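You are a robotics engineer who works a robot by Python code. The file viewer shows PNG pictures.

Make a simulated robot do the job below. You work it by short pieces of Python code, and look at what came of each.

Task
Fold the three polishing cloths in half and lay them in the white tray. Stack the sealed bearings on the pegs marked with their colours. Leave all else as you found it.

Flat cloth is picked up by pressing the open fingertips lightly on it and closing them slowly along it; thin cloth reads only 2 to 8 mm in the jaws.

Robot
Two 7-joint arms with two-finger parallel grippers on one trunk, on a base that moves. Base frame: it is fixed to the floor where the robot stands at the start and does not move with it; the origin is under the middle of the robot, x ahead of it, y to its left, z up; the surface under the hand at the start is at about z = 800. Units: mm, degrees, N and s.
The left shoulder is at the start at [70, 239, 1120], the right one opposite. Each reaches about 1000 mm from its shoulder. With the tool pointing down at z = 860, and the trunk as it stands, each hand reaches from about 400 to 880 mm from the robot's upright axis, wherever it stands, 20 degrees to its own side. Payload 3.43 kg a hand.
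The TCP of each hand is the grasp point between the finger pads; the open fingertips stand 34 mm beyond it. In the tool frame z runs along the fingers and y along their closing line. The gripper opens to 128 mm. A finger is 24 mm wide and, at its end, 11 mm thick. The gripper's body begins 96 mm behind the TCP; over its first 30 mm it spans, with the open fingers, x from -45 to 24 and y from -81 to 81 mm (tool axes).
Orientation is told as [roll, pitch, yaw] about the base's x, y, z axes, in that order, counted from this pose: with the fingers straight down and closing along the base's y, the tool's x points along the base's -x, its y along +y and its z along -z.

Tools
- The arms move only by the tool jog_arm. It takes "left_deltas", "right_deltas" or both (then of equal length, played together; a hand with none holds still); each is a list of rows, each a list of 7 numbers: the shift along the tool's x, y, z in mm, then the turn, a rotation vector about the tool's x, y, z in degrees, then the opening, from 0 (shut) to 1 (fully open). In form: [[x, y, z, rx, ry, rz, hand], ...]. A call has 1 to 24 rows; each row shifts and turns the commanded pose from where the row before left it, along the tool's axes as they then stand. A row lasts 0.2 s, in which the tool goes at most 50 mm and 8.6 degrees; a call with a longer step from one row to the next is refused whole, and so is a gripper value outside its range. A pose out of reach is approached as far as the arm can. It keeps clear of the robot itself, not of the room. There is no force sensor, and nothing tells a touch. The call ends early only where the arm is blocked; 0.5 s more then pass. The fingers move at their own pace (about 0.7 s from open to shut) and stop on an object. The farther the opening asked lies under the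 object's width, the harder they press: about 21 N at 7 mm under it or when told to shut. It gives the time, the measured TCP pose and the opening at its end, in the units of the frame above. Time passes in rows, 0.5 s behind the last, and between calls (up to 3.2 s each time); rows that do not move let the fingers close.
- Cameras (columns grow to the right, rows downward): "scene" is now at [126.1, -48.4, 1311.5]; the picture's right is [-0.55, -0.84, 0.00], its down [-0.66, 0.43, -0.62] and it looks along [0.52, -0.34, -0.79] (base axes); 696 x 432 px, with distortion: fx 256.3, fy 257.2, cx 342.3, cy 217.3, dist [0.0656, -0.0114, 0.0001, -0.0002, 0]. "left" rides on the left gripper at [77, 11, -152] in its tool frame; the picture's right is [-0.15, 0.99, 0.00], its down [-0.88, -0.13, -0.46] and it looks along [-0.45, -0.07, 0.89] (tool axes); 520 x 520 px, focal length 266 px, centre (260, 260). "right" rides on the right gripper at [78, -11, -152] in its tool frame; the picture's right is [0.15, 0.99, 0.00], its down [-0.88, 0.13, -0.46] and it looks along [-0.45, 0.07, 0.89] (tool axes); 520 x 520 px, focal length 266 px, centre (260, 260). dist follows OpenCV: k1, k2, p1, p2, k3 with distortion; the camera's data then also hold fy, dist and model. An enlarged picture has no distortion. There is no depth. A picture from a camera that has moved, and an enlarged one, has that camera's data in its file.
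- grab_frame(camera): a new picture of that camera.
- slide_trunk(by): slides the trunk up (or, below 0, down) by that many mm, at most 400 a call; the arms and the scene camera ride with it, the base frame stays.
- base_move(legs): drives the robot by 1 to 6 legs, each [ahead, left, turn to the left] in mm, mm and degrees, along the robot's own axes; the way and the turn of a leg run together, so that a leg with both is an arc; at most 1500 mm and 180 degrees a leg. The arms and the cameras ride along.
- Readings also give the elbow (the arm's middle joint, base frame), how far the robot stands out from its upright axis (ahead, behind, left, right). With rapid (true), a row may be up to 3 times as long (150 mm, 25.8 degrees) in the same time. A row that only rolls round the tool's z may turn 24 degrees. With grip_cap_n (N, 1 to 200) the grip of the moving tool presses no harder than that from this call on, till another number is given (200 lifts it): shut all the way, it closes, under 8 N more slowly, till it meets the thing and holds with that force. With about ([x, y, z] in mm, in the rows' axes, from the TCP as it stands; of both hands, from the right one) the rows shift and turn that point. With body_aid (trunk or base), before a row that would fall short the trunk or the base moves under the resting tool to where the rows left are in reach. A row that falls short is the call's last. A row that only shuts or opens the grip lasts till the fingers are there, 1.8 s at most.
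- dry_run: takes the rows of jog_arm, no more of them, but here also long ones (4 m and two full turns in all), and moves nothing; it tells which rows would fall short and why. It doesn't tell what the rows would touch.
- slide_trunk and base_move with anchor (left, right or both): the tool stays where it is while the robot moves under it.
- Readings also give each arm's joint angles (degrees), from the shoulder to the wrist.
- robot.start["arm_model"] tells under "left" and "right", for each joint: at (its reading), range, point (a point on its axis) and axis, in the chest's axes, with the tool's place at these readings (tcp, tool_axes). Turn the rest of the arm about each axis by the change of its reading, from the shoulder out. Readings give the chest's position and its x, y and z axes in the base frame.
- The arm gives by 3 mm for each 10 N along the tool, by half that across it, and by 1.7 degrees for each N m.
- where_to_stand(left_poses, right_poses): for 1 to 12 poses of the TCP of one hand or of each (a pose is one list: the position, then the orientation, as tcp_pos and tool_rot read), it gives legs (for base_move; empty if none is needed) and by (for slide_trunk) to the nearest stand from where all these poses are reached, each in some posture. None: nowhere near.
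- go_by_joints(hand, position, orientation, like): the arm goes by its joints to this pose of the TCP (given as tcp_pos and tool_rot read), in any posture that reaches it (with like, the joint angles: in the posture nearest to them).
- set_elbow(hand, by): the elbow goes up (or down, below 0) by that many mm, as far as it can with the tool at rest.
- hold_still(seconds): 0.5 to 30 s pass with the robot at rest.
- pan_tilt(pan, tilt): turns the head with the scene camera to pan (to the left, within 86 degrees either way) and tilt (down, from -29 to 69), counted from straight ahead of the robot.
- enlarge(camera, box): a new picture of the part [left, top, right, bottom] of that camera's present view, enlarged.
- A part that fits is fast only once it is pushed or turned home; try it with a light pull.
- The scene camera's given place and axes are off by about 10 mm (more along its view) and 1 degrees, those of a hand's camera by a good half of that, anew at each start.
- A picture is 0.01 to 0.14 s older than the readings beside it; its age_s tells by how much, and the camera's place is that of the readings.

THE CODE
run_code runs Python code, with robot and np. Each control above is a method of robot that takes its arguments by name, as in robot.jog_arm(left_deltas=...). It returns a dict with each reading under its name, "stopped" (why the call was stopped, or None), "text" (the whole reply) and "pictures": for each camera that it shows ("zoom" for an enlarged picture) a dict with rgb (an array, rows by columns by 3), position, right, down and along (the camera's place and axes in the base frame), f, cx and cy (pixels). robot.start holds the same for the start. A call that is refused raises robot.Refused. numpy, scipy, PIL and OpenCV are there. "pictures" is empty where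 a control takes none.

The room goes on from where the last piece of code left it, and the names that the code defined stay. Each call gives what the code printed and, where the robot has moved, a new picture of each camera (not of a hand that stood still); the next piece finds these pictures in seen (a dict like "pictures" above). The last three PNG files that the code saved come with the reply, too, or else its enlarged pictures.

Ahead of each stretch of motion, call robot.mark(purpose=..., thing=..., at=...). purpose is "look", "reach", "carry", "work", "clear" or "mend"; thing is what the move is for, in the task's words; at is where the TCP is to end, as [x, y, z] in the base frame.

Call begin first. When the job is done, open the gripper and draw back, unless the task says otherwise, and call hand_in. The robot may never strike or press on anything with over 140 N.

Request:
begin()

```text
The code runs in /workdir/runs/start0.
clock: 0.0
left_tcp_pos: [568.4, -28.6, 950.7]
left_tool_rot: [0.0, 0.0, 0.1]
left_width: 127.9
left_joint angles: [89.6, 12.1, -78.6, 95.8, -89.5, 101.2, -96.1]
left_elbow: [496.0, 298.0, 1123.0]
right_tcp_pos: [396.1, -341.9, 949.3]
right_tool_rot: [0.1, 0.0, -0.1]
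right_width: 127.9
right_joint angles: [60.2, 63.9, -38.8, 138.4, -80.7, 115.2, -109.1]
right_elbow: [262.0, -615.0, 1039.0]
trunk travel left (down, up): [-600.0, 340.0]
robot x, y, heading: [-2.9, -0.1, -0.0]
stands out: [610.0, 300.0, 360.0, 700.0]
chest position: [4.3, -1.7, 1119.5]
chest axes: [[1.0, 0.0, -0.0038], [0.0, 1.0, 0.0016], [0.0038, -0.0016, 1.0]]
head pan, tilt: [-33.1, 51.6]
at 0 s; pictures: scene, right, left
```

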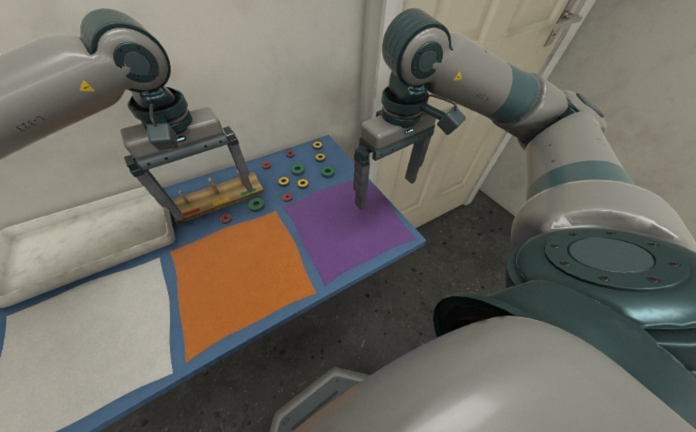

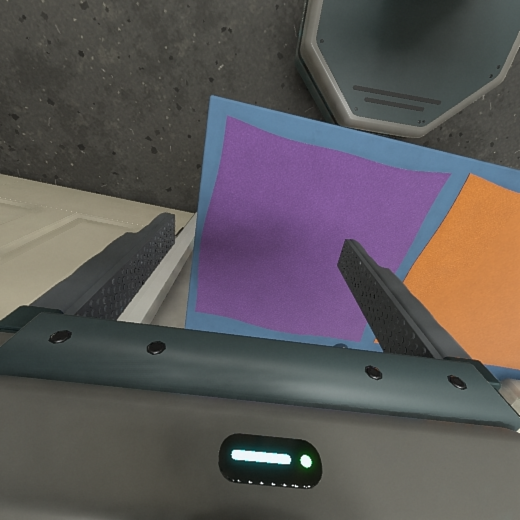

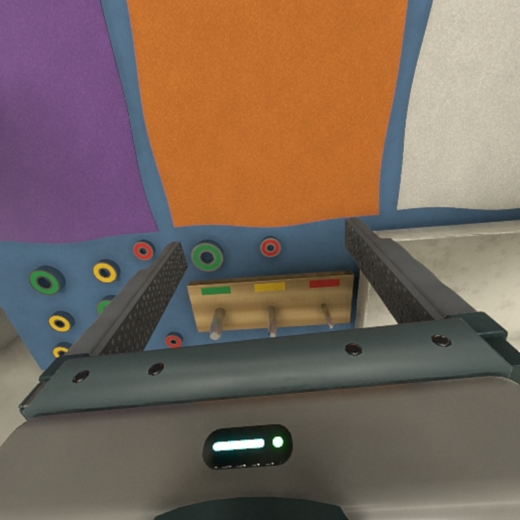

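```python
import json
s=robot.start
print(s.keys())
for k,v in s.items():
    if k not in('pictures','text'): print(k, v)
for c,p in s['pictures'].items():
    print(c,{k:(v if k!='rgb' else v.shape) for k,v in p.items()})
r=robot.enlarge(camera='scene',box=[160,120,360,245])
print({k:(v if k!='rgb' else v.shape) for k,v in r['pictures']['zoom'].items()})
```

```text
dict_keys(['stopped', 'text', 'clock', 'left_tcp_pos', 'left_tool_rot', 'left_width', 'left_joint angles', 'left_elbow', 'right_tcp_pos', 'right_tool_rot', 'right_width', 'right_joint angles', 'right_elbow', 'trunk travel left (down, up)', 'robot x, y, heading', 'stands out', 'chest position', 'chest axes', 'head pan, tilt', 'pictures', 'arm_model'])
stopped None
clock 0.0
left_tcp_pos [568.4, -28.6, 950.7]
left_tool_rot [0.0, 0.0, 0.1]
left_width 127.9
left_joint angles [89.6, 12.1, -78.6, 95.8, -89.5, 101.2, -96.1]
left_elbow [496.0, 298.0, 1123.0]
right_tcp_pos [396.1, -341.9, 949.3]
right_tool_rot [0.1, 0.0, -0.1]
right_width 127.9
right_joint angles [60.2, 63.9, -38.8, 138.4, -80.7, 115.2, -109.1]
right_elbow [262.0, -615.0, 1039.0]
trunk travel left (down, up) [-600.0, 340.0]
robot x, y, heading [-2.9, -0.1, -0.0]
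stands out [610.0, 300.0, 360.0, 700.0]
chest position [4.3, -1.7, 1119.5]
chest axes [[1.0, 0.0, -0.0038], [0.0, 1.0, 0.0016], [0.0038, -0.0016, 1.0]]
head pan, tilt [-33.1, 51.6]
arm_model {'left': {'at': [89.57, 12.08, -78.64, 95.81, -89.45, 101.16, -96.14], 'range': [[-66.0, 170.0], [-23.0, 147.0], [-147.0, 147.0], [2.0, 144.0], [-164.0, 164.0], [-115.0, 115.0], [-172.0, 172.0]], 'point': [[65.7, 165.0, 0.4], [65.7, 241.2, 0.2], [191.4, 268.1, -0.3], [491.3, 299.5, 5.0], [535.2, 198.2, 26.8], [559.4, -24.9, 71.9], [559.8, -25.1, 16.9]], 'axis': [[0.0, -1.0, 0.0016], [0.0036, 0.0016, 1.0], [-0.9779, -0.2092, 0.0038], [0.0377, -0.1942, -0.9802], [-0.1057, 0.9747, -0.1972], [0.994, 0.1092, 0.0068], [-0.0072, 0.0029, 1.0]], 'slides': [False, False, False, False, False, False, False], 'tcp': [561.1, -25.6, -164.0], 'tool_axes': [[-1.0, -0.0022, -0.0072], [-0.0022, 1.0, -0.0029], [0.0072, -0.0029, -1.0]]}, 'right': {'at': [60.22, 63.92, -38.85, 138.39, -80.65, 115.17, -109.09], 'range': [[-66.0, 170.0], [-23.0, 147.0], [-147.0, 147.0], [2.0, 144.0], [-164.0, 164.0], [-115.0, 115.0], [-172.0, 172.0]], 'point': [[65.7, -161.5, 0.9], [65.7, -237.7, 1.0], [114.9, -353.2, -26.7], [258.1, -613.6, -78.3], [319.4, -534.2, -27.3], [386.9, -338.4, 70.2], [387.3, -338.5, 15.2]], 'axis': [[0.0, -1.0, 0.0016], [-0.4933, -0.0014, -0.8699], [0.3824, -0.8985, -0.2154], [-0.2991, -0.341, 0.8912], [0.2947, 0.8553, 0.4261], [-0.9441, 0.3295, -0.0085], [0.0084, -0.0019, -1.0]], 'slides': [False, False, False, False, False, False, False], 'tcp': [388.8, -338.9, -165.8], 'tool_axes': [[-1.0, 0.0025, -0.0084], [0.0026, 1.0, -0.0019], [0.0084, -0.0019, -1.0]]}}
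scene {'position': array([ 126.1,  -48.4, 1311.5]), 'right': array([-5.455e-01, -8.381e-01,  8.000e-04]), 'down': array([-0.6593,  0.4286, -0.6177]), 'along': array([ 0.5174, -0.3375, -0.7864]), 'f': 256.3, 'cx': 342.3, 'cy': 217.3, 'fy': 257.2, 'dist': array([ 0.0656, -0.0114,  0.0001, -0.0002,  0.    ]), 'model': 'radial', 'age_s': 0.029, 'rgb': (432, 696, 3)}
right {'position': array([ 318.7, -354.7, 1101.2]), 'right': array([-0.1425,  0.9898,  0.0016]), 'down': array([0.8806, 0.126 , 0.4568]), 'along': array([ 0.4519,  0.0664, -0.8896]), 'f': 265.5, 'cx': 260.0, 'cy': 260.0, 'age_s': 0.042, 'rgb': (520, 520, 3)}
left {'position': array([ 492. ,  -17. , 1103.4]), 'right': array([1.456e-01, 9.893e-01, 7.000e-04]), 'down': array([ 0.8808, -0.13  ,  0.4553]), 'along': array([ 0.4505, -0.0657, -0.8903]), 'f': 265.5, 'cx': 260.0, 'cy': 260.0, 'age_s': 0.041, 'rgb': (520, 520, 3)}
{'position': array([ 126.1,  -48.4, 1311.5]), 'right': array([-5.455e-01, -8.381e-01,  8.000e-04]), 'down': array([-0.6593,  0.4286, -0.6177]), 'along': array([ 0.5174, -0.3375, -0.7864]), 'f': 899.8, 'cx': 627.6, 'cy': 337.3, 'age_s': 0.029, 'rgb': (434, 696, 3)}
at 0 s; pictures: 002_zoom.png
```

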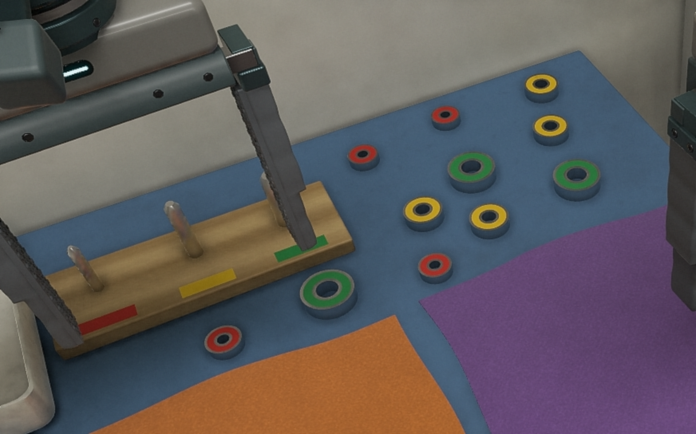

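```python
from PIL import Image
import cv2
def zoom(cam,box,name=None):
    r=robot.enlarge(camera=cam,box=box)
    p=r['pictures']['zoom']
    if name: Image.fromarray(p['rgb']).save(name)
    return p
z1=zoom('scene',[255,130,345,186],'z1.png')
z2=zoom('scene',[210,170,320,238],'z2.png')
z3=zoom('left',[0,200,200,400],'z3.png')
```

```text
at 0 s; pictures: z1.png, z2.png, z3.png
```

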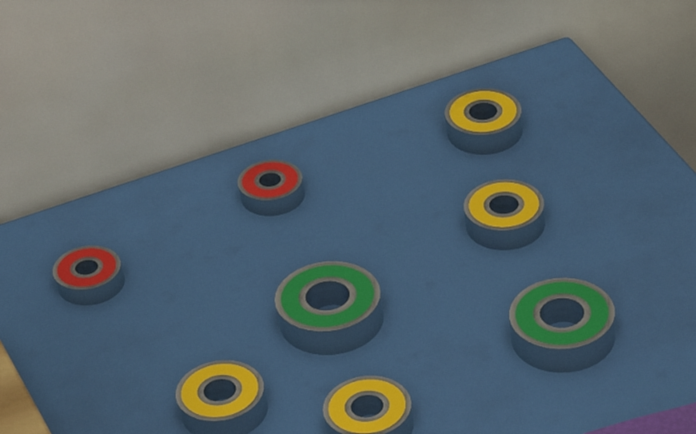

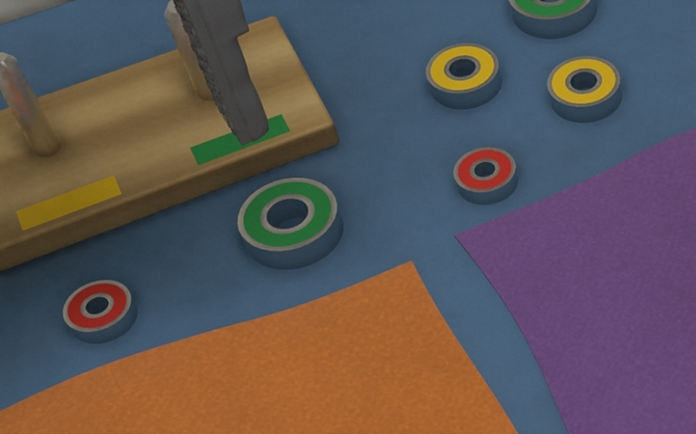

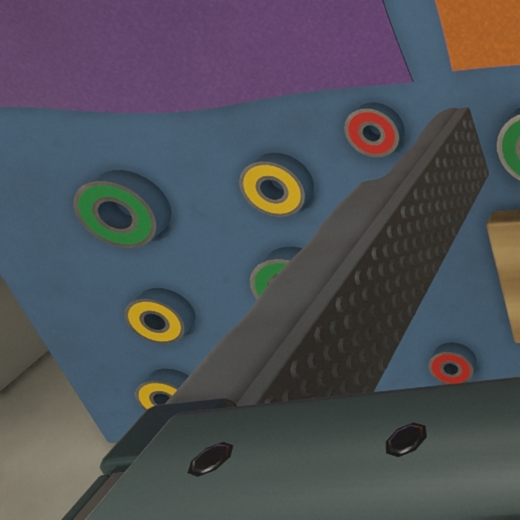

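```python
from scipy.spatial.transform import Rotation as Rot
def ray(p,u,v):
    x=(u-p['cx'])/p['f']; y=(v-p['cy'])/p.get('fy',p['f'])
    if p.get('dist') is not None:
        K=np.array([[p['f'],0,p['cx']],[0,p.get('fy',p['f']),p['cy']],[0,0,1]])
        x,y=cv2.undistortPoints(np.array([[[u,v]]],float),K,np.array(p['dist'],float))[0,0]
    d=np.array(p['right'])*x+np.array(p['down'])*y+np.array(p['along'])
    return np.array(p['position'],float),d/np.linalg.norm(d)
def onz(p,u,v,z=800):
    o,d=ray(p,u,v); return o+d*(z-o[2])/d[2]
def proj(p,P):
    q=np.array(P,float)-p['position']
    x,y,z=q@p['right'],q@p['down'],q@p['along']
    x/=z;y/=z
    if p.get('dist') is not None:
        k1,k2,p1,p2,k3=p['dist']; r2=x*x+y*y; k=1+k1*r2+k2*r2*r2+k3*r2**3
        x,y=x*k+2*p1*x*y+p2*(r2+2*x*x), y*k+p1*(r2+2*y*y)+2*p2*x*y
    return np.array([p['cx']+p['f']*x,p['cy']+p.get('fy',p['f'])*y])
def tri(obs):
    A=np.zeros((3,3));b=np.zeros(3)
    rs=[ray(*o) for o in obs]
    for o,d in rs:
        M=np.eye(3)-np.outer(d,d);A+=M;b+=M@o
    P=np.linalg.solve(A,b)
    return P,[round(float(np.linalg.norm(np.cross(P-o,d))),1) for o,d in rs]
np.set_printoptions(precision=1,suppress=True,linewidth=150)
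S0=robot.start['pictures']
# a few enlarged views of the left camera while it stands here
L1=zoom('left',[170,210,370,410],'z1.png')
R1=zoom('right',[180,80,520,420])
SC1=zoom('scene',[160,130,350,249])
robot.mark(purpose='look',thing='white tray and polishing cloths',at=[568.4,-28.6,950.7])
r=robot.pan_tilt(pan=10,tilt=52)
print(r['text'])
```

```text
clock: 1.5
left_tcp_pos: [568.6, -29.1, 950.8]
left_tool_rot: [0.1, 0.1, 0.1]
left_width: 127.9
left_joint angles: [89.6, 12.0, -78.7, 95.6, -89.4, 101.2, -96.2]
left_elbow: [496.0, 297.0, 1123.0]
right_tcp_pos: [396.3, -342.4, 949.1]
right_tool_rot: [0.1, 0.0, -0.1]
right_width: 127.9
right_joint angles: [60.1, 64.0, -38.8, 138.3, -80.7, 115.1, -109.3]
right_elbow: [261.0, -616.0, 1039.0]
trunk travel left (down, up): [-600.0, 340.0]
robot x, y, heading: [-2.9, -0.1, -0.0]
stands out: [610.0, 300.0, 360.0, 700.0]
chest position: [4.3, -1.7, 1119.5]
chest axes: [[1.0, 0.0, -0.0038], [0.0, 1.0, 0.0016], [0.0038, -0.0016, 1.0]]
head pan, tilt: [10.1, 52.0]
at 2 s; pictures: scene, z1.png
```

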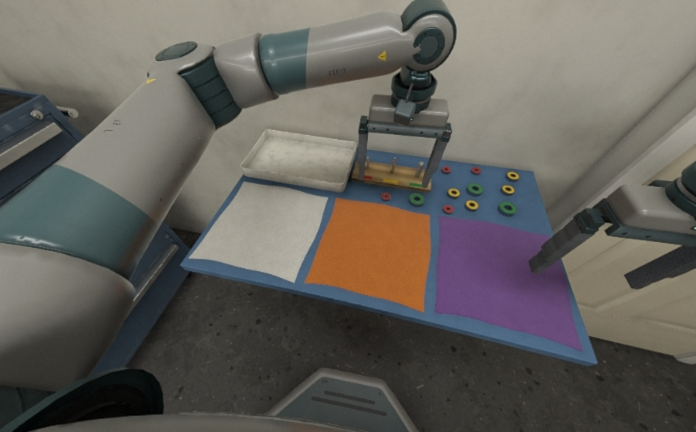

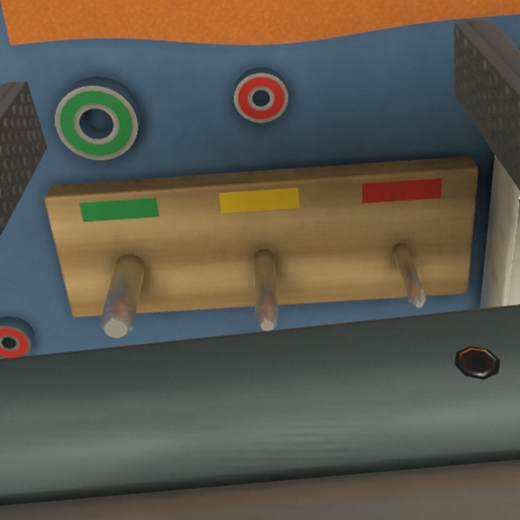

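```python
S1=seen['scene']
print({k:(v if k!='rgb' else v.shape) for k,v in S1.items()})
A=zoom('scene',[170,110,450,284],'z1.png')
B=zoom('scene',[340,130,540,254],'z2.png')
C=zoom('scene',[290,180,610,379],'z3.png')
```

```text
{'position': array([ 138.1,   12.7, 1310.9]), 'right': array([ 0.2, -1. , -0. ]), 'down': array([-0.8, -0.1, -0.6]), 'along': array([ 0.6,  0.1, -0.8]), 'f': 256.3, 'cx': 342.3, 'cy': 217.3, 'fy': 257.2, 'dist': array([ 0.1, -0. ,  0. , -0. ,  0. ]), 'model': 'radial', 'age_s': 0.03, 'rgb': (432, 696, 3)}
at 2 s; pictures: z1.png, z2.png, z3.png
```

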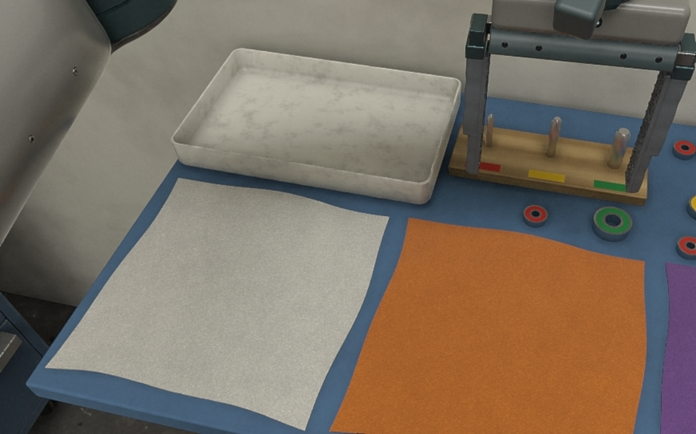

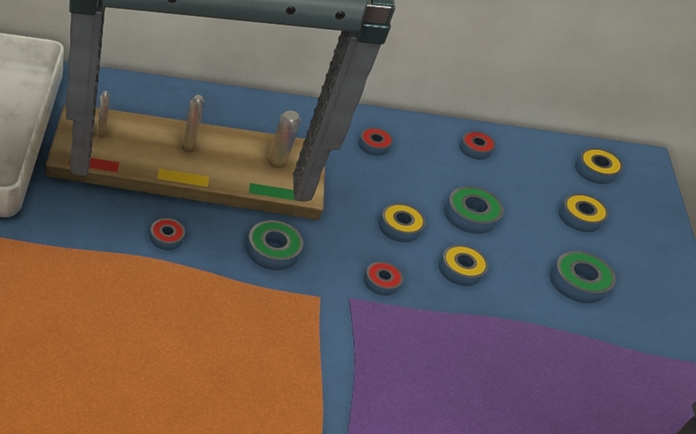

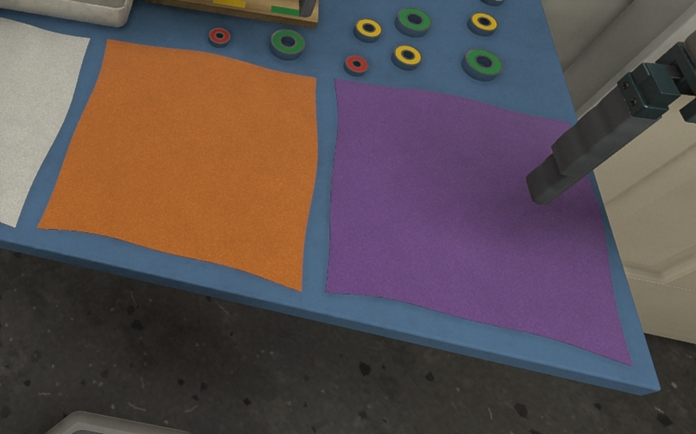

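```python
SL,SR,SS=S0['left'],S0['right'],S0['scene']
print('orange far right',tri([(C,316,78),(SL,174,227),(SS,276,211)]), tri([(C,316,78),(L1,10,45)]))
print('orange far left',tri([(C,107,40),(SL,379,215),(SS,170,251)]))
print('purple far left',tri([(C,335,80),(SL,158,232),(SS,283,206)]))
print('purple near left',tri([(C,326,292),(SR,450,174),(SS,324,287)]))
print('purple near right',tri([(C,630,365),(SR,228,116),(SS,415,239)]))
print('orange near right',tri([(C,302,291),(SR,470,173),(SS,317,292)]))
print('table near right',tri([(C,660,390),(SR,211,96),(SS,426,240)]))
for n,p,pts in [('white',A,[(178,178),(389,217),(306,430),(46,368)]),('orange',C,[(107,40),(316,78),(302,291),(38,227)]),('purple',C,[(335,80),(570,122),(630,365),(326,292)])]:
    print(n,[onz(p,*q) for q in pts])
print('purple R',[onz(SR,*q) for q in [(228,116),(450,174),(362,340),(197,313)]])
print('orange L',[onz(SL,*q) for q in [(174,227),(379,215)]],'white L',onz(SL,397,209))
print('tray rim',[onz(A,*q,830) for q in [(236,48),(462,78),(431,184),(172,140)]])
print('tray bottom',[onz(A,*q,800) for q in [(427,205),(179,165)]])
print('peg green top',tri([(B,290,115),(L1,116,328)]),'base',tri([(B,279,162),(L1,131,265)]))
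print('peg yel top',tri([(B,198,97),(L1,267,325)]),'base',tri([(B,190,148),(L1,264,257)]))
print('peg red top',tri([(B,105,92),(L1,420,303)]),'base',tri([(B,102,134),(L1,401,250)]))
print('green b',tri([(B,275,238),(L1,96,122)]),'red b',tri([(B,167,230),(L1,260,97)]))
```

```text
orange far right (array([ 591.5, -140.4,  779.1]), [2.3, 3.1, 0.9]) (array([ 592.4, -141.4,  778. ]), [2.9, 2.9])
orange far left (array([617.1, 118.4, 771. ]), [2.7, 1.9, 2.2])
purple far left (array([ 594.9, -162.9,  779.3]), [3.9, 3.1, 1.7])
purple near left (array([ 334.9, -136.5,  790.5]), [1.6, 3.5, 1.9])
purple near right (array([ 318. , -387.3,  784.9]), [0.4, 2.1, 1.9])
orange near right (array([ 331.3, -116.6,  793.2]), [2.3, 2.7, 2.6])
table near right (array([ 302.2, -406.4,  784.3]), [1.3, 1.5, 1.2])
white [array([603.5, 377.5, 800. ]), array([586.9, 133. , 800. ]), array([340.7, 151.2, 800. ]), array([356.8, 396.2, 800. ])]
orange [array([588. , 112.1, 800. ]), array([ 572.2, -132.2,  800. ]), array([ 326.8, -113.3,  800. ]), array([344.1, 131. , 800. ])]
purple [array([ 573. , -153.3,  800. ]), array([ 558.2, -397.5,  800. ]), array([ 312.9, -375.4,  800. ]), array([ 329.6, -134. ,  800. ])]
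purple R [array([ 316.4, -386.8,  800. ]), array([ 337.5, -141.4,  800. ]), array([ 584.3, -160.4,  800. ]), array([ 568.1, -408.7,  800. ])]
orange L [array([ 586.1, -135.5,  800. ]), array([607. , 108.4, 800. ])] white L [602.6 128.8 800. ]
tray rim [array([810.2, 378.3, 830. ]), array([797.9,  86.1, 830. ]), array([613.5,  92.4, 830. ]), array([631.3, 386.8, 830. ])]
tray bottom [array([611.1,  96.3, 800. ]), array([623.4, 384.9, 800. ])]
peg green top (array([ 722.9, -106.5,  841.1]), [4.4, 4.4]) base (array([ 732.5, -110.3,  781. ]), [2.8, 2.8])
peg yel top (array([755.7, -35. , 819.2]), [2.6, 2.6]) base (array([749.1, -35.1, 768.6]), [1.3, 1.3])
peg red top (array([758.4,  45.7, 811.9]), [0.6, 0.6]) base (array([756.7,  44.9, 766.7]), [0.9, 0.9])
green b (array([ 634.2, -105. ,  791.7]), [3.1, 3.1]) red b (array([640.2, -22.7, 777.2]), [2.2, 2.2])
at 2 s; pictures: none, as the robot has not moved
```

```python
R0=np.diag([-1.,1,-1])
def Rm(rot): return Rot.from_euler('xyz',rot,degrees=True).as_matrix()@R0
def rpy(R): return Rot.from_matrix(R@R0.T).as_euler('xyz',degrees=True)
st=r
for h in('left','right'):
    p=S0[h]; T=np.array(robot.start[h+'_tcp_pos']); R=Rm(robot.start[h+'_tool_rot'])
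    print(h,R.T@(p['position']-T),np.round(R.T@np.array([p['right'],p['down'],p['along']]).T,4).tolist())
    for sx in(12,-12):
        for sy in(-64,64): print(sx,sy,proj(p,T+R@np.array([sx,sy,34])))
FL1=zoom('left',[130,200,230,300],'z1.png')
FL2=zoom('left',[310,190,410,290],'z2.png')
FR1=zoom('right',[120,180,220,280],'z3.png')
FR2=zoom('right',[300,210,400,310])
im=np.vstack([np.hstack([FL1['rgb'],FL2['rgb']]),np.hstack([FR1['rgb'],FR2['rgb']])])
Image.fromarray(im).save('z1.png')
import os
os.remove('z2.png');os.remove('z3.png')
```

```text
left [  76.4   11.7 -152.7] [[-0.1473, -0.8806, -0.4504], [0.989, -0.1315, -0.0665], [-0.0007, -0.4553, 0.8903]]
12 -64 [173.1 235.7]
12 64 [344.5 211.3]
-12 -64 [182.  263.5]
-12 64 [344.7 241.6]
right [  77.4  -12.7 -151.9] [[0.1442, -0.8804, -0.4518], [0.9896, 0.1283, 0.0656], [0.0001, -0.4566, 0.8897]]
12 -64 [176.6 213. ]
12 64 [348.2 236.8]
-12 -64 [176.5 243.2]
-12 64 [339.3 264.6]
at 2 s; pictures: z1.png
```

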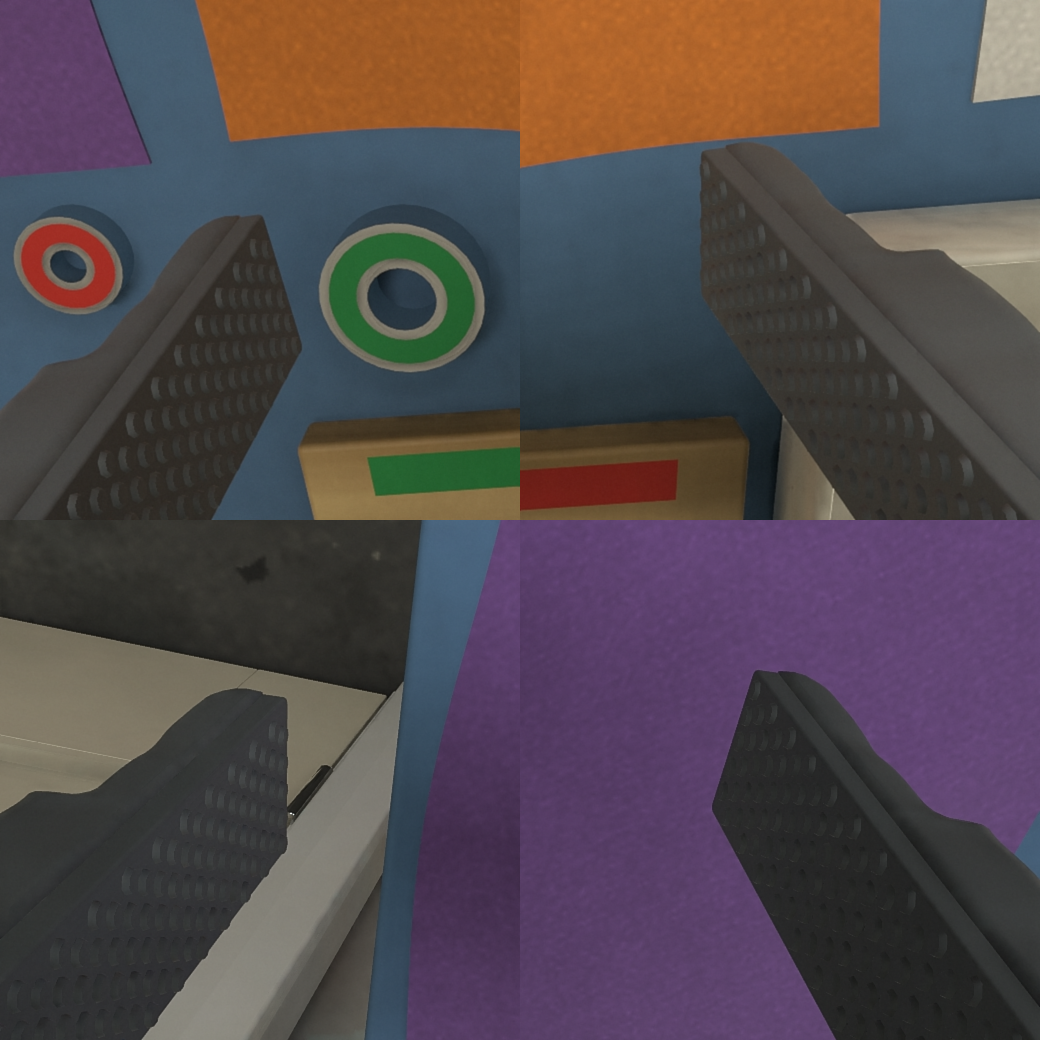

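```python
def rows_between(p0,Ra,p1,Rb,n,op,rv=None):
    rv=Rot.from_matrix(Ra.T@Rb).as_rotvec(degrees=True) if rv is None else np.array(rv,float)
    out=[];R=Ra.copy()
    for i in range(n):
        d=R.T@(np.array(p1,float)-p0)/n
        out.append([*d,*(rv/n),op]); R=R@Rot.from_rotvec(rv/n,degrees=True).as_matrix()
    return out
pl=np.array(st['left_tcp_pos']);Rl=Rm(st['left_tool_rot']);pr=np.array(st['right_tcp_pos']);Rr=Rm(st['right_tool_rot'])
for name,yl,yr in [('A long',266,-274),('A short',-94,86),('B',86,-94),('C1',86,-274),('C2',266,-94)]:
    Lr=rows_between(pl,Rl,[473,95,900],None,8,.5,rv=[0,0,-yl]);Rr_=rows_between(pr,Rr,[456,-105,900],None,8,.5,rv=[0,0,-yr])
    try:
        d=robot.dry_run(left_deltas=Lr,right_deltas=Rr_)
        print(name,d['text'])
    except robot.Refused as e: print(name,'refused',e)
```

```text
A long every row is in reach
A short left hand would fall short: row 8 (row 8: joint 7 at its end (1 is at the shoulder); short by 15.0 mm and 10.0 degrees; another posture of the arm reaches the last pose; with body_aid the robot looks for a place from which the rows are in reach)
B every row is in reach
C1 every row is in reach
C2 every row is in reach
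at 2 s; pictures: scene
```

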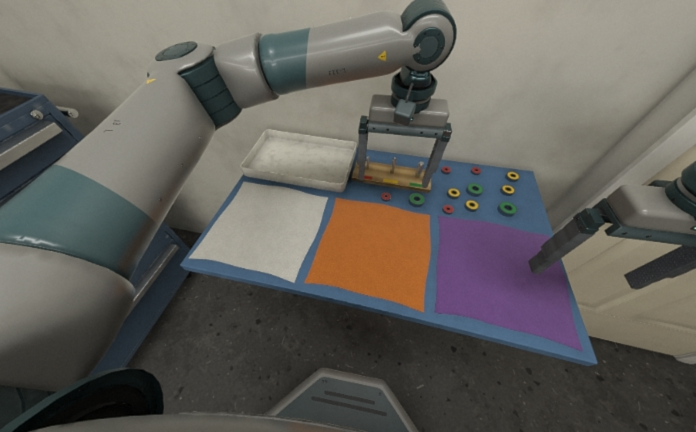

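```python
H1=zoom('scene',[500,140,696,300],'z1.png')
H2=zoom('scene',[330,0,500,150],'z2.png')
H3=zoom('scene',[0,60,300,400],'z3.png')
```

```text
at 2 s; pictures: z1.png, z2.png, z3.png
```

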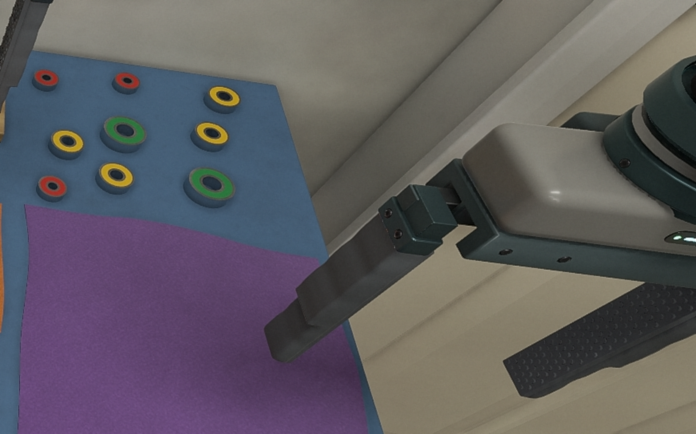

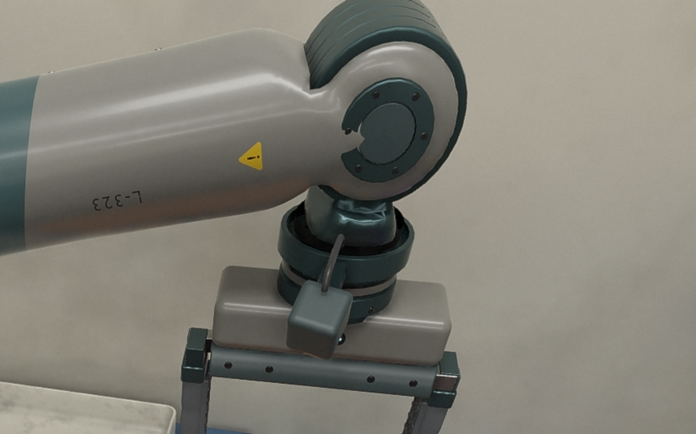

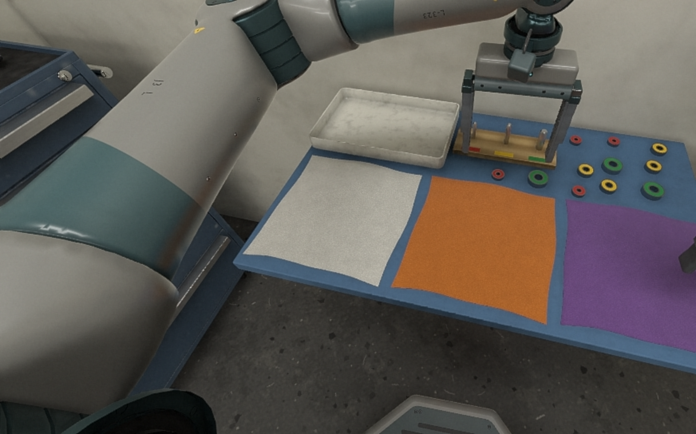

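```python
print('wall floor line',onz(H3,217,216,0),onz(H3,258,222,0))
print('cabinet base',onz(H3,248,258,0),onz(H3,172,386,0))
for z in(850,950,1050):print('cab top',z,onz(H3,75,52,z),onz(H3,0,42,z),onz(H3,0,92,z))
from scipy.optimize import least_squares
AM=robot.start['arm_model']
def fk(h,q):
    m=AM[h];R=np.eye(3);t=np.zeros(3);pts=[]
    for i in range(7):
        p=np.array(m['point'][i]);pts.append(R@p+t)
        Ri=Rot.from_rotvec(np.array(m['axis'][i])/np.linalg.norm(m['axis'][i])*np.radians(q[i]-m['at'][i])).as_matrix()
        t=R@(p-Ri@p)+t;R=R@Ri
    return R@np.array(m['tcp'])+t,R@np.array(m['tool_axes']).T,pts
def ik(h,P,R,q0,chest,w=0.05):
    m=AM[h];lo,hi=np.array(m['range']).T
    def f(q):
        p,Rq,_=fk(h,q)
        return np.r_[p+chest-P,5*Rot.from_matrix(Rq.T@R).as_rotvec(degrees=True),w*(q-q0)]
    s=least_squares(f,np.clip(q0,lo+1,hi-1),bounds=(lo,hi))
    return s.x,np.linalg.norm(s.fun[:6]),fk(h,s.x)[2][3]+chest
def Rt(yaw,tilt=0,tdir=-4):
    # yaw about z, then fingers tilted forward (towards heading tdir) by tilt
    ax=np.array([np.sin(np.radians(tdir)),-np.cos(np.radians(tdir)),0])
    return Rot.from_rotvec(ax*tilt,degrees=True).as_matrix()@Rm([0,0,yaw])
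print(Rt(86,30)[:,2])
chest=np.array(st['chest position'])
seq={'orange':([473,95,834],[456,-105,834]),'up':([473,95,1000],[456,-105,1000]),'tray far':([760,335,930],[746,135,930]),'tray end':([660,342,845],[646,142,845]),'white':([490,368,834],[474,165,834]),'purple':([460,-170,834],[444,-372,834])}
for h,i in(('left',0),('right',1)):
  for yaw,j7 in ((86,0 if h=='left' else 140),(-94,140 if h=='left' else 0)):
    q0=np.array(st[h+'_joint angles']);q0[6]=j7
    print(h,yaw)
    for k,v in seq.items():
        q,e,el=ik(h,np.array(v[i],float),Rt(yaw,30 if 'tray' in k else 0),q0,chest)
        print('   ',k,q,round(e,1),el)
```

```text
wall floor line [ 866.  1228.2    0. ] [ 868.  1018.2    0. ]
cabinet base [684.9 966.    0. ] [181.4 967.4   0. ]
cab top 850 [ 813.6 1115.8  850. ] [ 824.2 1363.3  850. ] [ 628.2 1139.3  850. ]
cab top 950 [667.  876.5 950. ] [ 675.3 1070.2  950. ] [521.9 894.9 950. ]
cab top 1050 [ 520.5  637.1 1050. ] [ 526.5  777.2 1050. ] [ 415.5  650.4 1050. ]
[ 0.5 -0.  -0.9]
left 86
    orange [ 78.2  30.9 -84.5 122.8 -98.6  95.   -2.9] 0.0 [ 447.1  431.3 1045.3]
    up [ 92.1  29.1 -73.  120.5 -78.7 104.6  -0.8] 0.0 [ 458.8  420.4 1145. ]
    tray far [  86.    49.5  -81.9   92.1 -111.3   72.   -49.6] 0.0 [ 372.2  544.4 1104. ]
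    tray end [  78.2   59.9  -85.9  111.5 -121.2   67.3  -36.9] 0.1 [ 308.7  593.6 1072.7]
    white [ 78.1  66.8 -83.8 120.8 -96.3  88.5 -40.2] 0.1 [ 265.3  620.3 1082.2]
    purple [ 80.1  -5.4 -87.6  95.3 -99.3  94.3   6.2] 0.0 [ 487.6  166.5 1050.1]
left -94
    orange [  59.9   26.1  -61.9  122.7 -106.6  115.   172. ] 1.7 [422.2 401.9 935. ]
    up [ 116.5   29.8 -103.3  120.5  -69.5   79.3  172. ] 0.2 [ 419.5  425.  1287.1]
    tray far [  82.8   49.2  -76.9   92.1 -113.1   74.4  129.4] 0.0 [ 372.9  542.7 1089.6]
    tray end [  73.1   59.5  -79.   111.5 -122.1   70.1  141.3] 0.1 [ 306.3  592.3 1054.8]
    white [ 77.1  66.8 -82.6 120.8 -96.5  89.  139.8] 0.0 [ 265.   620.2 1079.7]
    purple [  60.8   -9.3  -66.6   92.6 -119.7  115.   172. ] 23.4 [441.7 140.  928.7]
right 86
    orange [  54.9   28.6  -56.6  123.9 -108.2  115.   172. ] 32.5 [ 399.5 -420.7  912.7]
    up [ 134.8   24.5 -125.4  123.9  -59.5   59.8  172. ] 0.3 [ 366.9 -392.1 1391. ]
    tray far [  80.9   -6.9  -72.3   66.7 -134.7   93.9  160. ] 0.1 [ 488.  -156.8 1065.4]
    tray end [  69.1   -4.4  -74.8   86.4 -143.1  101.9  172. ] 0.1 [ 470.3 -175.3  978.2]
    white [  58.9   -9.6  -62.9   89.2 -123.6  115.   172. ] 40.8 [ 436.  -139.9  918.7]
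    purple [  45.6   66.   -44.8  128.5 -100.9  102.8  148.4] 0.0 [ 226.3 -621.5 1001.3]
right -94
    orange [  59.5   27.6  -62.1  126.3 -105.6  115.     2.6] 0.0 [ 416.9 -412.9  935.7]
    up [ 82.8  27.1 -60.6 124.  -80.1 115.   11.4] 0.0 [ 463.3 -409.4 1088.7]
    tray far [  83.7   -6.2  -77.1   66.7 -129.9   91.3  -17.6] 0.1 [ 490.9 -161.6 1083. ]
    tray end [  73.9   -3.4  -81.    86.4 -136.9   97.9   -3.2] 0.1 [ 481.  -182.3 1009. ]
    white [  67.6   -6.8  -73.3   93.9 -112.   109.4    7.6] 0.1 [ 463.9 -157.8  969.5]
    purple [  47.2   66.6  -47.   128.4 -100.6  101.8  -31.4] 0.0 [ 226.5 -623.2 1007.4]
at 2 s; pictures: none, as the robot has not moved
```

```python
def dry_seq(yl,yr,names,n=3):
    out={}
    for h,i,y in(('left',0,yl),('right',1,yr)):
        p=np.array(st[h+'_tcp_pos']);R=Rm(st[h+'_tool_rot']);rows=[]
        for j,k in enumerate(names):
            P=np.array(seq[k][i],float);Rn=Rt(y,30 if 'tray' in k else 0)
            rows+=rows_between(p,R,P,Rn,6 if j==0 else n,.5,rv=[0,0,-y] if j==0 else None);p,R=P,Rn
        out[h+'_deltas']=rows
    try: return robot.dry_run(**out)['text']
    except robot.Refused as e: return 'refused '+str(e)
seq['white up']=([490,368,1000],[474,165,1000]);seq['purple up']=([460,-170,1000],[444,-372,1000])
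for nm,yl,yr in [('C1',86,-274),('C2',266,-94),('A',266,-274),('B',86,-94)]:
    print(nm,'orange',dry_seq(yl,yr,['orange','up','tray far','tray end','white up','white']))
    print(nm,'purple',dry_seq(yl,yr,['up','purple up','purple','purple up','tray far','tray end']))
```

```text
C1 orange right hand would fall short: row 6, 7, 8, 9, 10, 11, 17, 18, 19, 20, 21 (row 6: joint 6, 7 at its end (1 is at the shoulder); short by 10.0 mm and 10.0 degrees; another posture of the arm reaches the last pose; with body_aid the robot looks for a place from which the rows are in reach)
C1 purple right hand would fall short: row 19, 20, 21 (row 19: the arm would meet the robot's body; short by 21.0 mm and 0.0 degrees; another posture of the arm reaches the last pose; with body_aid the robot looks for a place from which the rows are in reach)
C2 orange every row is in reach
C2 purple every row is in reach
A orange right hand would fall short: row 6, 7, 8, 9, 10, 11, 17, 18, 19, 20, 21 (row 6: joint 6, 7 at its end (1 is at the shoulder); short by 10.0 mm and 10.0 degrees; another posture of the arm reaches the last pose; with body_aid the robot looks for a place from which the rows are in reach)
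A purple right hand would fall short: row 19, 20, 21 (row 19: the arm would meet the robot's body; short by 21.0 mm and 0.0 degrees; another posture of the arm reaches the last pose; with body_aid the robot looks for a place from which the rows are in reach)
B orange every row is in reach
B purple every row is in reach
at 2 s; pictures: scene
```

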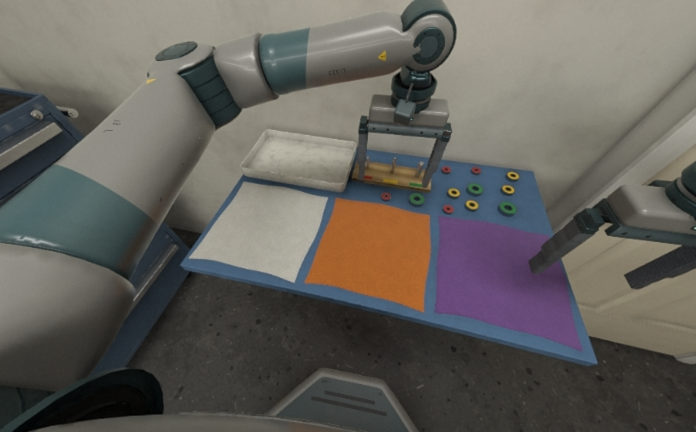

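```python
def cam_axes(p): 
    M=np.array([p['right'],p['down'],p['along']],float).T
    U,_,V=np.linalg.svd(M);return U@V
COR={c:np.zeros(6) for c in('scene','left','right')}
def corr(p,cam,c=None):
    c=COR[cam] if c is None else c
    M=cam_axes(p);q=dict(p)
    q['position']=np.array(p['position'],float)+M@c[:3]
    M2=M@Rot.from_rotvec(c[3:],degrees=True).as_matrix()
    q['right'],q['down'],q['along']=M2.T
    return q
def cmask(rgb,col):
    h=cv2.cvtColor(rgb,cv2.COLOR_RGB2HSV).astype(int);H,S,V=h[...,0],h[...,1],h[...,2]
    if col=='r': m=((H<7)|(H>172))&(S>125)&(V>60)
    if col=='y': m=(H>=19)&(H<32)&(S>150)&(V>90)
    if col=='g': m=(H>52)&(H<82)&(S>95)&(V>45)
    if col=='orange': m=(H>=8)&(H<19)&(S>150)&(V>60)
    if col=='purple': m=(H>125)&(H<160)&(S>60)&(V>35)
    if col=='blue': m=(H>95)&(H<115)&(S>50)&(V>35)
    return m.astype(np.uint8)
def onz_many(p,uv,z):
    uv=np.asarray(uv,float)
    if p.get('dist') is not None:
        K=np.array([[p['f'],0,p['cx']],[0,p.get('fy',p['f']),p['cy']],[0,0,1]])
        xy=cv2.undistortPoints(uv[:,None,:],K,np.array(p['dist'],float))[:,0]
    else: xy=(uv-[p['cx'],p['cy']])/p['f']
    d=xy[:,:1]*p['right']+xy[:,1:]*p['down']+p['along']
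    return p['position']+d*((z-p['position'][2])/d[:,2:])
def circ(xy):
    A=np.c_[2*xy,np.ones(len(xy))];s=np.linalg.lstsq(A,(xy**2).sum(1),rcond=None)[0]
    r=np.sqrt(s[2]+s[0]**2+s[1]**2);return s[:2],r,np.std(np.linalg.norm(xy-s[:2],axis=1))
def rings(p,cam,z=808,tol=0.035):
    q=corr(p,cam);out=[]
    for col in'ryg':
        m=cmask(p['rgb'],col)
        cs,_=cv2.findContours(m,cv2.RETR_EXTERNAL,cv2.CHAIN_APPROX_NONE)
        for c in cs:
            if len(c)<40: continue
            c=c[:,0].astype(float)
            if c.min()<1 or c[:,0].max()>m.shape[1]-2 or c[:,1].max()>m.shape[0]-2: continue
            W=onz_many(q,c,z);ce,r,sd=circ(W[:,:2])
            if sd/r<tol and 6<r<25: out.append((col,ce,r,sd,proj(q,[*ce,z])))
    return out
for nm,p,cam in[('B',B,'scene'),('SC1',SC1,'scene'),('z3',z3,'left'),('L1',L1,'left')]:
    print(nm)
    for o in rings(p,cam,tol=.05): print('  ',o[0],o[1],round(o[2],1),round(o[3],2),o[4])
```

```text
B
   r [ 595. -176.] 10.7 0.25 [384.4 274.6]
   r [611.3 -19. ] 10.6 0.26 [167.5 230.2]
   r [ 753.4 -261.6] 10.5 0.3 [478.8 141.3]
   r [ 743.7 -180. ] 10.6 0.27 [376.6 137.5]
   y [ 618.9 -234.9] 13.0 0.25 [465.3 260.5]
   y [ 655.  -194.1] 12.9 0.29 [403.5 217.8]
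   y [ 689.8 -332.1] 13.1 0.31 [585.9 207.8]
   y [ 746.1 -354.8] 13.0 0.34 [601.3 161.1]
   g [ 623.4 -319.1] 16.8 0.24 [585.7 271.2]
   g [616.  -98.8] 16.7 0.23 [275.7 239.3]
   g [ 679.4 -250.1] 16.8 0.27 [476.  204.1]
SC1
   r [612.9 -22.6] 10.7 0.21 [235.  319.5]
   r [ 596.3 -179.8] 10.7 0.23 [457.  241.4]
   r [ 745.5 -183.9] 10.6 0.27 [381.4 125.3]
   r [ 755.4 -265.8] 10.7 0.3 [467.9  83.9]
   y [ 620.2 -238.6] 13.1 0.25 [513.8 190.9]
   y [ 656.5 -197.8] 13.0 0.29 [444.2 183.3]
   y [ 691.3 -336.2] 12.9 0.36 [578.4  95.6]
   y [ 747.8 -358.8] 12.9 0.33 [568.5  51.7]
   g [ 617.6 -102.1] 16.8 0.24 [344.  266.9]
   g [ 624.7 -322.7] 16.8 0.27 [605.9 146.7]
   g [ 681.1 -253.6] 16.8 0.28 [495.1 138.7]
z3
   r [ 757.5 -185.9] 10.9 0.24 [450.5 368.7]
   r [ 608.4 -179.5] 10.8 0.13 [371.2 133. ]
   y [ 700.5 -336.2] 13.5 0.21 [154.3 321.5]
   y [ 630.7 -238.5] 13.3 0.18 [271.7 189.4]
   g [ 633.2 -322.6] 16.9 0.16 [114.7 214.9]
L1
   r [626.6 -23.9] 10.7 0.13 [260.7  97.9]
   g [ 628.4 -103.6] 16.9 0.15 [ 96.  123.6]
at 2 s; pictures: none, as the robot has not moved
```

```python
BE={'r1':[620,-22],'r2':[603,-179],'r3':[752,-184],'r4':[761,-266],'y1':[626,-238],'y2':[662,-198],'y3':[697,-336],'y4':[753,-359],'g1':[624,-102],'g2':[630,-322],'g3':[686,-254]}
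BH={'r':8.,'y':9.,'g':12.}
LM={k:np.array([*v,808.]) for k,v in BE.items()}
OBS=[]  # (cam, view id, meta, landmark, uv, sigma px)
def meta(p): return {k:v for k,v in p.items() if k!='rgb'}
def add(cam,vid,p,name,uv,s=1.5):
    OBS.append((cam,vid,meta(p),name,np.array(uv,float),s))
def add_rings(cam,vid,p,tol=.04):
    n=[]
    for col,ce,r,sd,uv in rings(p,cam,z=ZT+9,tol=tol):
        c=[k for k in BE if k[0]==col and k not in MOVED]
        if not c: continue
        k=min(c,key=lambda k:np.linalg.norm(LM[k][:2]-ce))
        if np.linalg.norm(LM[k][:2]-ce)<22: add(cam,vid,p,k,uv,0.7);n.append(k)
    return n
ZT=800.;MOVED=set()
for nm,p,cam,vid in[('B',B,'scene','s1'),('SC1',SC1,'scene','s0'),('z3',z3,'left','l0'),('L1',L1,'left','l0')]: print(add_rings(cam,vid,p))
# table-level corners
def addp(name,z,lst):
    for cam,vid,p,uv,s in lst: add(cam,vid,p,name,uv,s)
    if name not in LM: LM[name]=onz(corr(lst[0][2],lst[0][0]),*lst[0][3],z)
addp('c_o_fr',801,[('scene','s1',B,(320.5,297),1.5),('left','l0',FL1,(230,141),1.5),('scene','s0',z2,(413.5,262),1.5)])
addp('c_p_fl',801,[('scene','s1',B,(350,298),1.5),('left','l0',FL1,(151.5,163),1.5),('scene','s0',z2,(455,236),1.5)])
addp('c_o_fl',801,[('scene','s1',A,(408,218),1.5),('left','l0',FL2,(359,126.5),1.5),('scene','s0',SS,(170,251),1)])
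addp('c_w_fr',801,[('scene','s1',A,(389,217),1.5),('left','l0',FL2,(454,102),1.5)])
addp('c_p_nl',801,[('scene','s1',C,(326,292),1.5),('right','r0',SR,(450,174),1),('scene','s0',SS,(324,287),1)])
addp('c_p_nr',801,[('scene','s1',C,(630,365),1.5),('right','r0',SR,(228,116),1)])
addp('c_p_fr',801,[('scene','s1',H1,(323,259),4),('right','r0',SR,(197,313),1)])
addp('c_o_nr',801,[('scene','s1',C,(302,291),1.5),('right','r0',SR,(470,173),1),('scene','s0',SS,(317,292),1)])
addp('c_table_nr',800,[('scene','s1',C,(660,390),2.5),('right','r0',SR,(211,96),1.5),('scene','s0',SS,(426,240),1.5)])
TIPS=[]  # cam, meta, tcp, R, sx, y, uv
def addtip(h,p,s,lst,key=None):
    T=np.array(s[h+'_tcp_pos']);R=Rm(s[h+'_tool_rot'])
    for sx,sy,uv in lst: TIPS.append((h,meta(p),T,R,sx,sy,s[h+'_width']/2,np.array(uv,float)))
addtip('left',FL1,st,[(1,-1,(262,216)),(-1,-1,(302,350))]);addtip('left',FL2,st,[(1,1,(182,152)),(-1,1,(182,297))])
addtip('right',FR1,st,[(1,-1,(287,178)),(-1,-1,(287,329))]);addtip('right',FR2,st,[(1,1,(236,151)),(-1,1,(192,287))])
ZFIX=None
def BA(verbose=True):
    global ZT,TIPP
    names=sorted(set(o[3] for o in OBS));views=sorted(set(o[1] for o in OBS));cams=['scene','left','right']
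    x0=np.r_[np.concatenate([COR[c] for c in cams]),ZT,[BH[c] for c in'ryg'],12,0,34,np.zeros(6*len(views)),np.concatenate([LM[n] for n in names])]
    def un(x): return {c:x[6*i:6*i+6] for i,c in enumerate(cams)},x[18],dict(zip('ryg',x[19:22])),x[22:25],{v:x[25+6*i:31+6*i] for i,v in enumerate(views)},{n:x[25+6*len(views)+3*i:][:3] for i,n in enumerate(names)}
    groups={}
    for o in OBS: groups.setdefault((o[0],o[1],o[2]['f'],o[2]['cx'],o[2]['cy']),[]).append(o)
    def f(x,det=False):
        c,zt,bh,tp,vw,lm=un(x);res=[];D=[]
        for key,os_ in groups.items():
            q=corr(os_[0][2],key[0],c[key[0]]+vw[key[1]])
            for o in os_:
                e=proj(q,lm[o[3]])-o[4];res+=list(e/o[5]);D.append((o[1],o[3],e/o[5]))
        for h,m,T,R,sx,sy,hw,uv in TIPS:
            e=proj(corr(m,h,c[h]),T+R@[sx*tp[0],sy*(hw+tp[1]),tp[2]])-uv;res+=list(e/(m['f']/400));D.append((h,'tip',e/(m['f']/400)))
        for k in cams: res+=list(c[k]/([8,8,12,.8,.8,.8] if k=='scene' else [4,4,6,.5,.5,.5]))
        for v in views: res+=list(vw[v]/[.5,.5,.5,.08,.08,.08])
        res+=[(zt-800)/8 if ZFIX is None else (zt-ZFIX)/.5,(bh['r']-8)/1,(bh['y']-9)/1,(bh['g']-12)/1,(tp[0]-12)/.7,tp[1]/.7,(tp[2]-34)/.7]
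        for n in names:
            if n in BE: res.append((lm[n][2]-zt-bh[n[0]])/.1)
            elif n.startswith('c_'): res.append((lm[n][2]-zt-1)/.7)
        return D if det else np.array(res)
    s=least_squares(f,x0,loss='soft_l1',f_scale=2)
    c,ZT,bh,TIPP,vw,lm=un(s.x);COR.update(c);BH.update(bh);LM.update(lm)
    globals()['VW']=vw
    cov=np.linalg.pinv(s.jac.T@s.jac);sd=np.sqrt(np.diag(cov))
    if verbose:
        print('cost',round(s.cost,1),'n',len(s.fun),'ZT',round(ZT,1),'+-',round(sd[18],1),{k:round(v,1) for k,v in bh.items()},TIPP)
        for i,k in enumerate(cams): print(k,np.round(c[k],2).tolist(),np.round(sd[6*i:6*i+6],2).tolist())
        print('outliers',[(a,b,e.round(1).tolist()) for a,b,e in f(s.x,True) if np.linalg.norm(e)>2.5])
BA()
for k,v in LM.items(): print(k,v)
```

```text
['r2', 'r1', 'r4', 'r3', 'y1', 'y2', 'y3', 'y4', 'g2', 'g1', 'g3']
['r1', 'r2', 'r3', 'r4', 'y1', 'y2', 'y3', 'y4', 'g1', 'g2', 'g3']
['r3', 'r2', 'y3', 'y1', 'g2']
['r1', 'g1']
cost 11.8 n 191 ZT 798.0 +- 2.5 {'r': np.float64(8.4), 'y': np.float64(9.7), 'g': np.float64(12.1)} [11.6  0.2 34.1]
scene [1.36, -4.59, -6.5, 0.04, 0.27, 0.24] [1.86, 2.75, 2.32, 0.24, 0.16, 0.14]
left [-1.88, -2.53, -8.49, 0.37, -0.22, -0.39] [0.88, 1.26, 2.05, 0.33, 0.21, 0.16]
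right [2.09, 0.68, -1.55, 0.4, -0.13, -0.33] [1.43, 1.55, 2.02, 0.42, 0.36, 0.19]
outliers []
r1 [621.3 -25.8 806.4]
r2 [ 603.8 -185.9  806.4]
r3 [ 756.  -191.1  806.4]
r4 [ 765.4 -274.5  806.4]
y1 [ 626.5 -245.5  807.8]
y2 [ 663.7 -204.2  807.8]
y3 [ 698.3 -345.2  807.8]
y4 [ 755.7 -368.7  807.8]
g1 [ 622.2 -106.5  810.1]
g2 [ 628.5 -329.7  810.1]
g3 [ 685.8 -260.2  810.1]
c_o_fr [ 580.6 -140.9  798.6]
c_p_fl [ 583.5 -161.2  798.7]
c_o_fl [599.3 108.6 799. ]
c_w_fr [596.4 129.8 799.1]
c_p_nl [ 333.4 -140.5  798.9]
c_p_nr [ 314.  -386.9  799. ]
c_p_fr [ 565.9 -408.6  799.2]
c_o_nr [ 329.9 -119.7  799.2]
c_table_nr [ 299.  -404.7  799. ]
at 2 s; pictures: none, as the robot has not moved
```

```python
def proj_many(p,P):
    q=np.asarray(P,float)-p['position'];z=q@p['along'];x=q@p['right']/z;y=q@p['down']/z
    if p.get('dist') is not None:
        k1,k2,p1,p2,k3=p['dist'];r2=x*x+y*y;k=1+k1*r2+k2*r2*r2;x,y=x*k,y*k
    return np.stack([p['cx']+p['f']*x,p['cy']+p.get('fy',p['f'])*y],-1)
def ortho(p,cam,xr,yr,z,s=2,grid=50):
    q=corr(p,cam);X,Y=np.meshgrid(np.arange(xr[1],xr[0],-1/s),np.arange(yr[1],yr[0],-1/s),indexing='ij')
    uv=proj_many(q,np.stack([X,Y,np.full_like(X,z)],-1)).astype(np.float32)
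    im=cv2.remap(p['rgb'],uv[...,0],uv[...,1],cv2.INTER_LINEAR)
    if grid:
        o=im.copy()
        for x in range(int(np.ceil(xr[0]/grid)*grid),int(xr[1]),grid):
            r_=int((xr[1]-x)*s);cv2.line(o,(0,r_),(im.shape[1],r_),(0,255,255),1);cv2.putText(im,str(x),(2,r_-2),0,.4,(255,255,0),1)
        for y in range(int(np.ceil(yr[0]/grid)*grid),int(yr[1]),grid):
            c_=int((yr[1]-y)*s);cv2.line(o,(c_,0),(c_,im.shape[0]),(0,255,255),1);cv2.putText(im,str(y),(c_+2,12),0,.4,(255,255,0),1)
        im=cv2.addWeighted(im,.7,o,.3,0)
    return im
def save(im,n='z1.png'): Image.fromarray(im).save(n)
TW=zoom('scene',[225,115,385,215])
WW=zoom('scene',[170,165,350,295])
OW=zoom('scene',[285,185,455,320])
PW=zoom('scene',[420,205,600,365])
save(ortho(TW,'scene',(570,860),(50,430),ZT+30,2.5),'z1.png')
save(np.hstack([ortho(WW,'scene',(300,640),(125,430),ZT+1,1.6),ortho(OW,'scene',(300,640),(-140,125),ZT+1,1.6),ortho(PW,'scene',(300,640),(-440,-140),ZT+1,1.6)]),'z2.png')
save(TW['rgb'],'z3.png')
```

```text
at 2 s; pictures: z1.png, z2.png, z3.png
```

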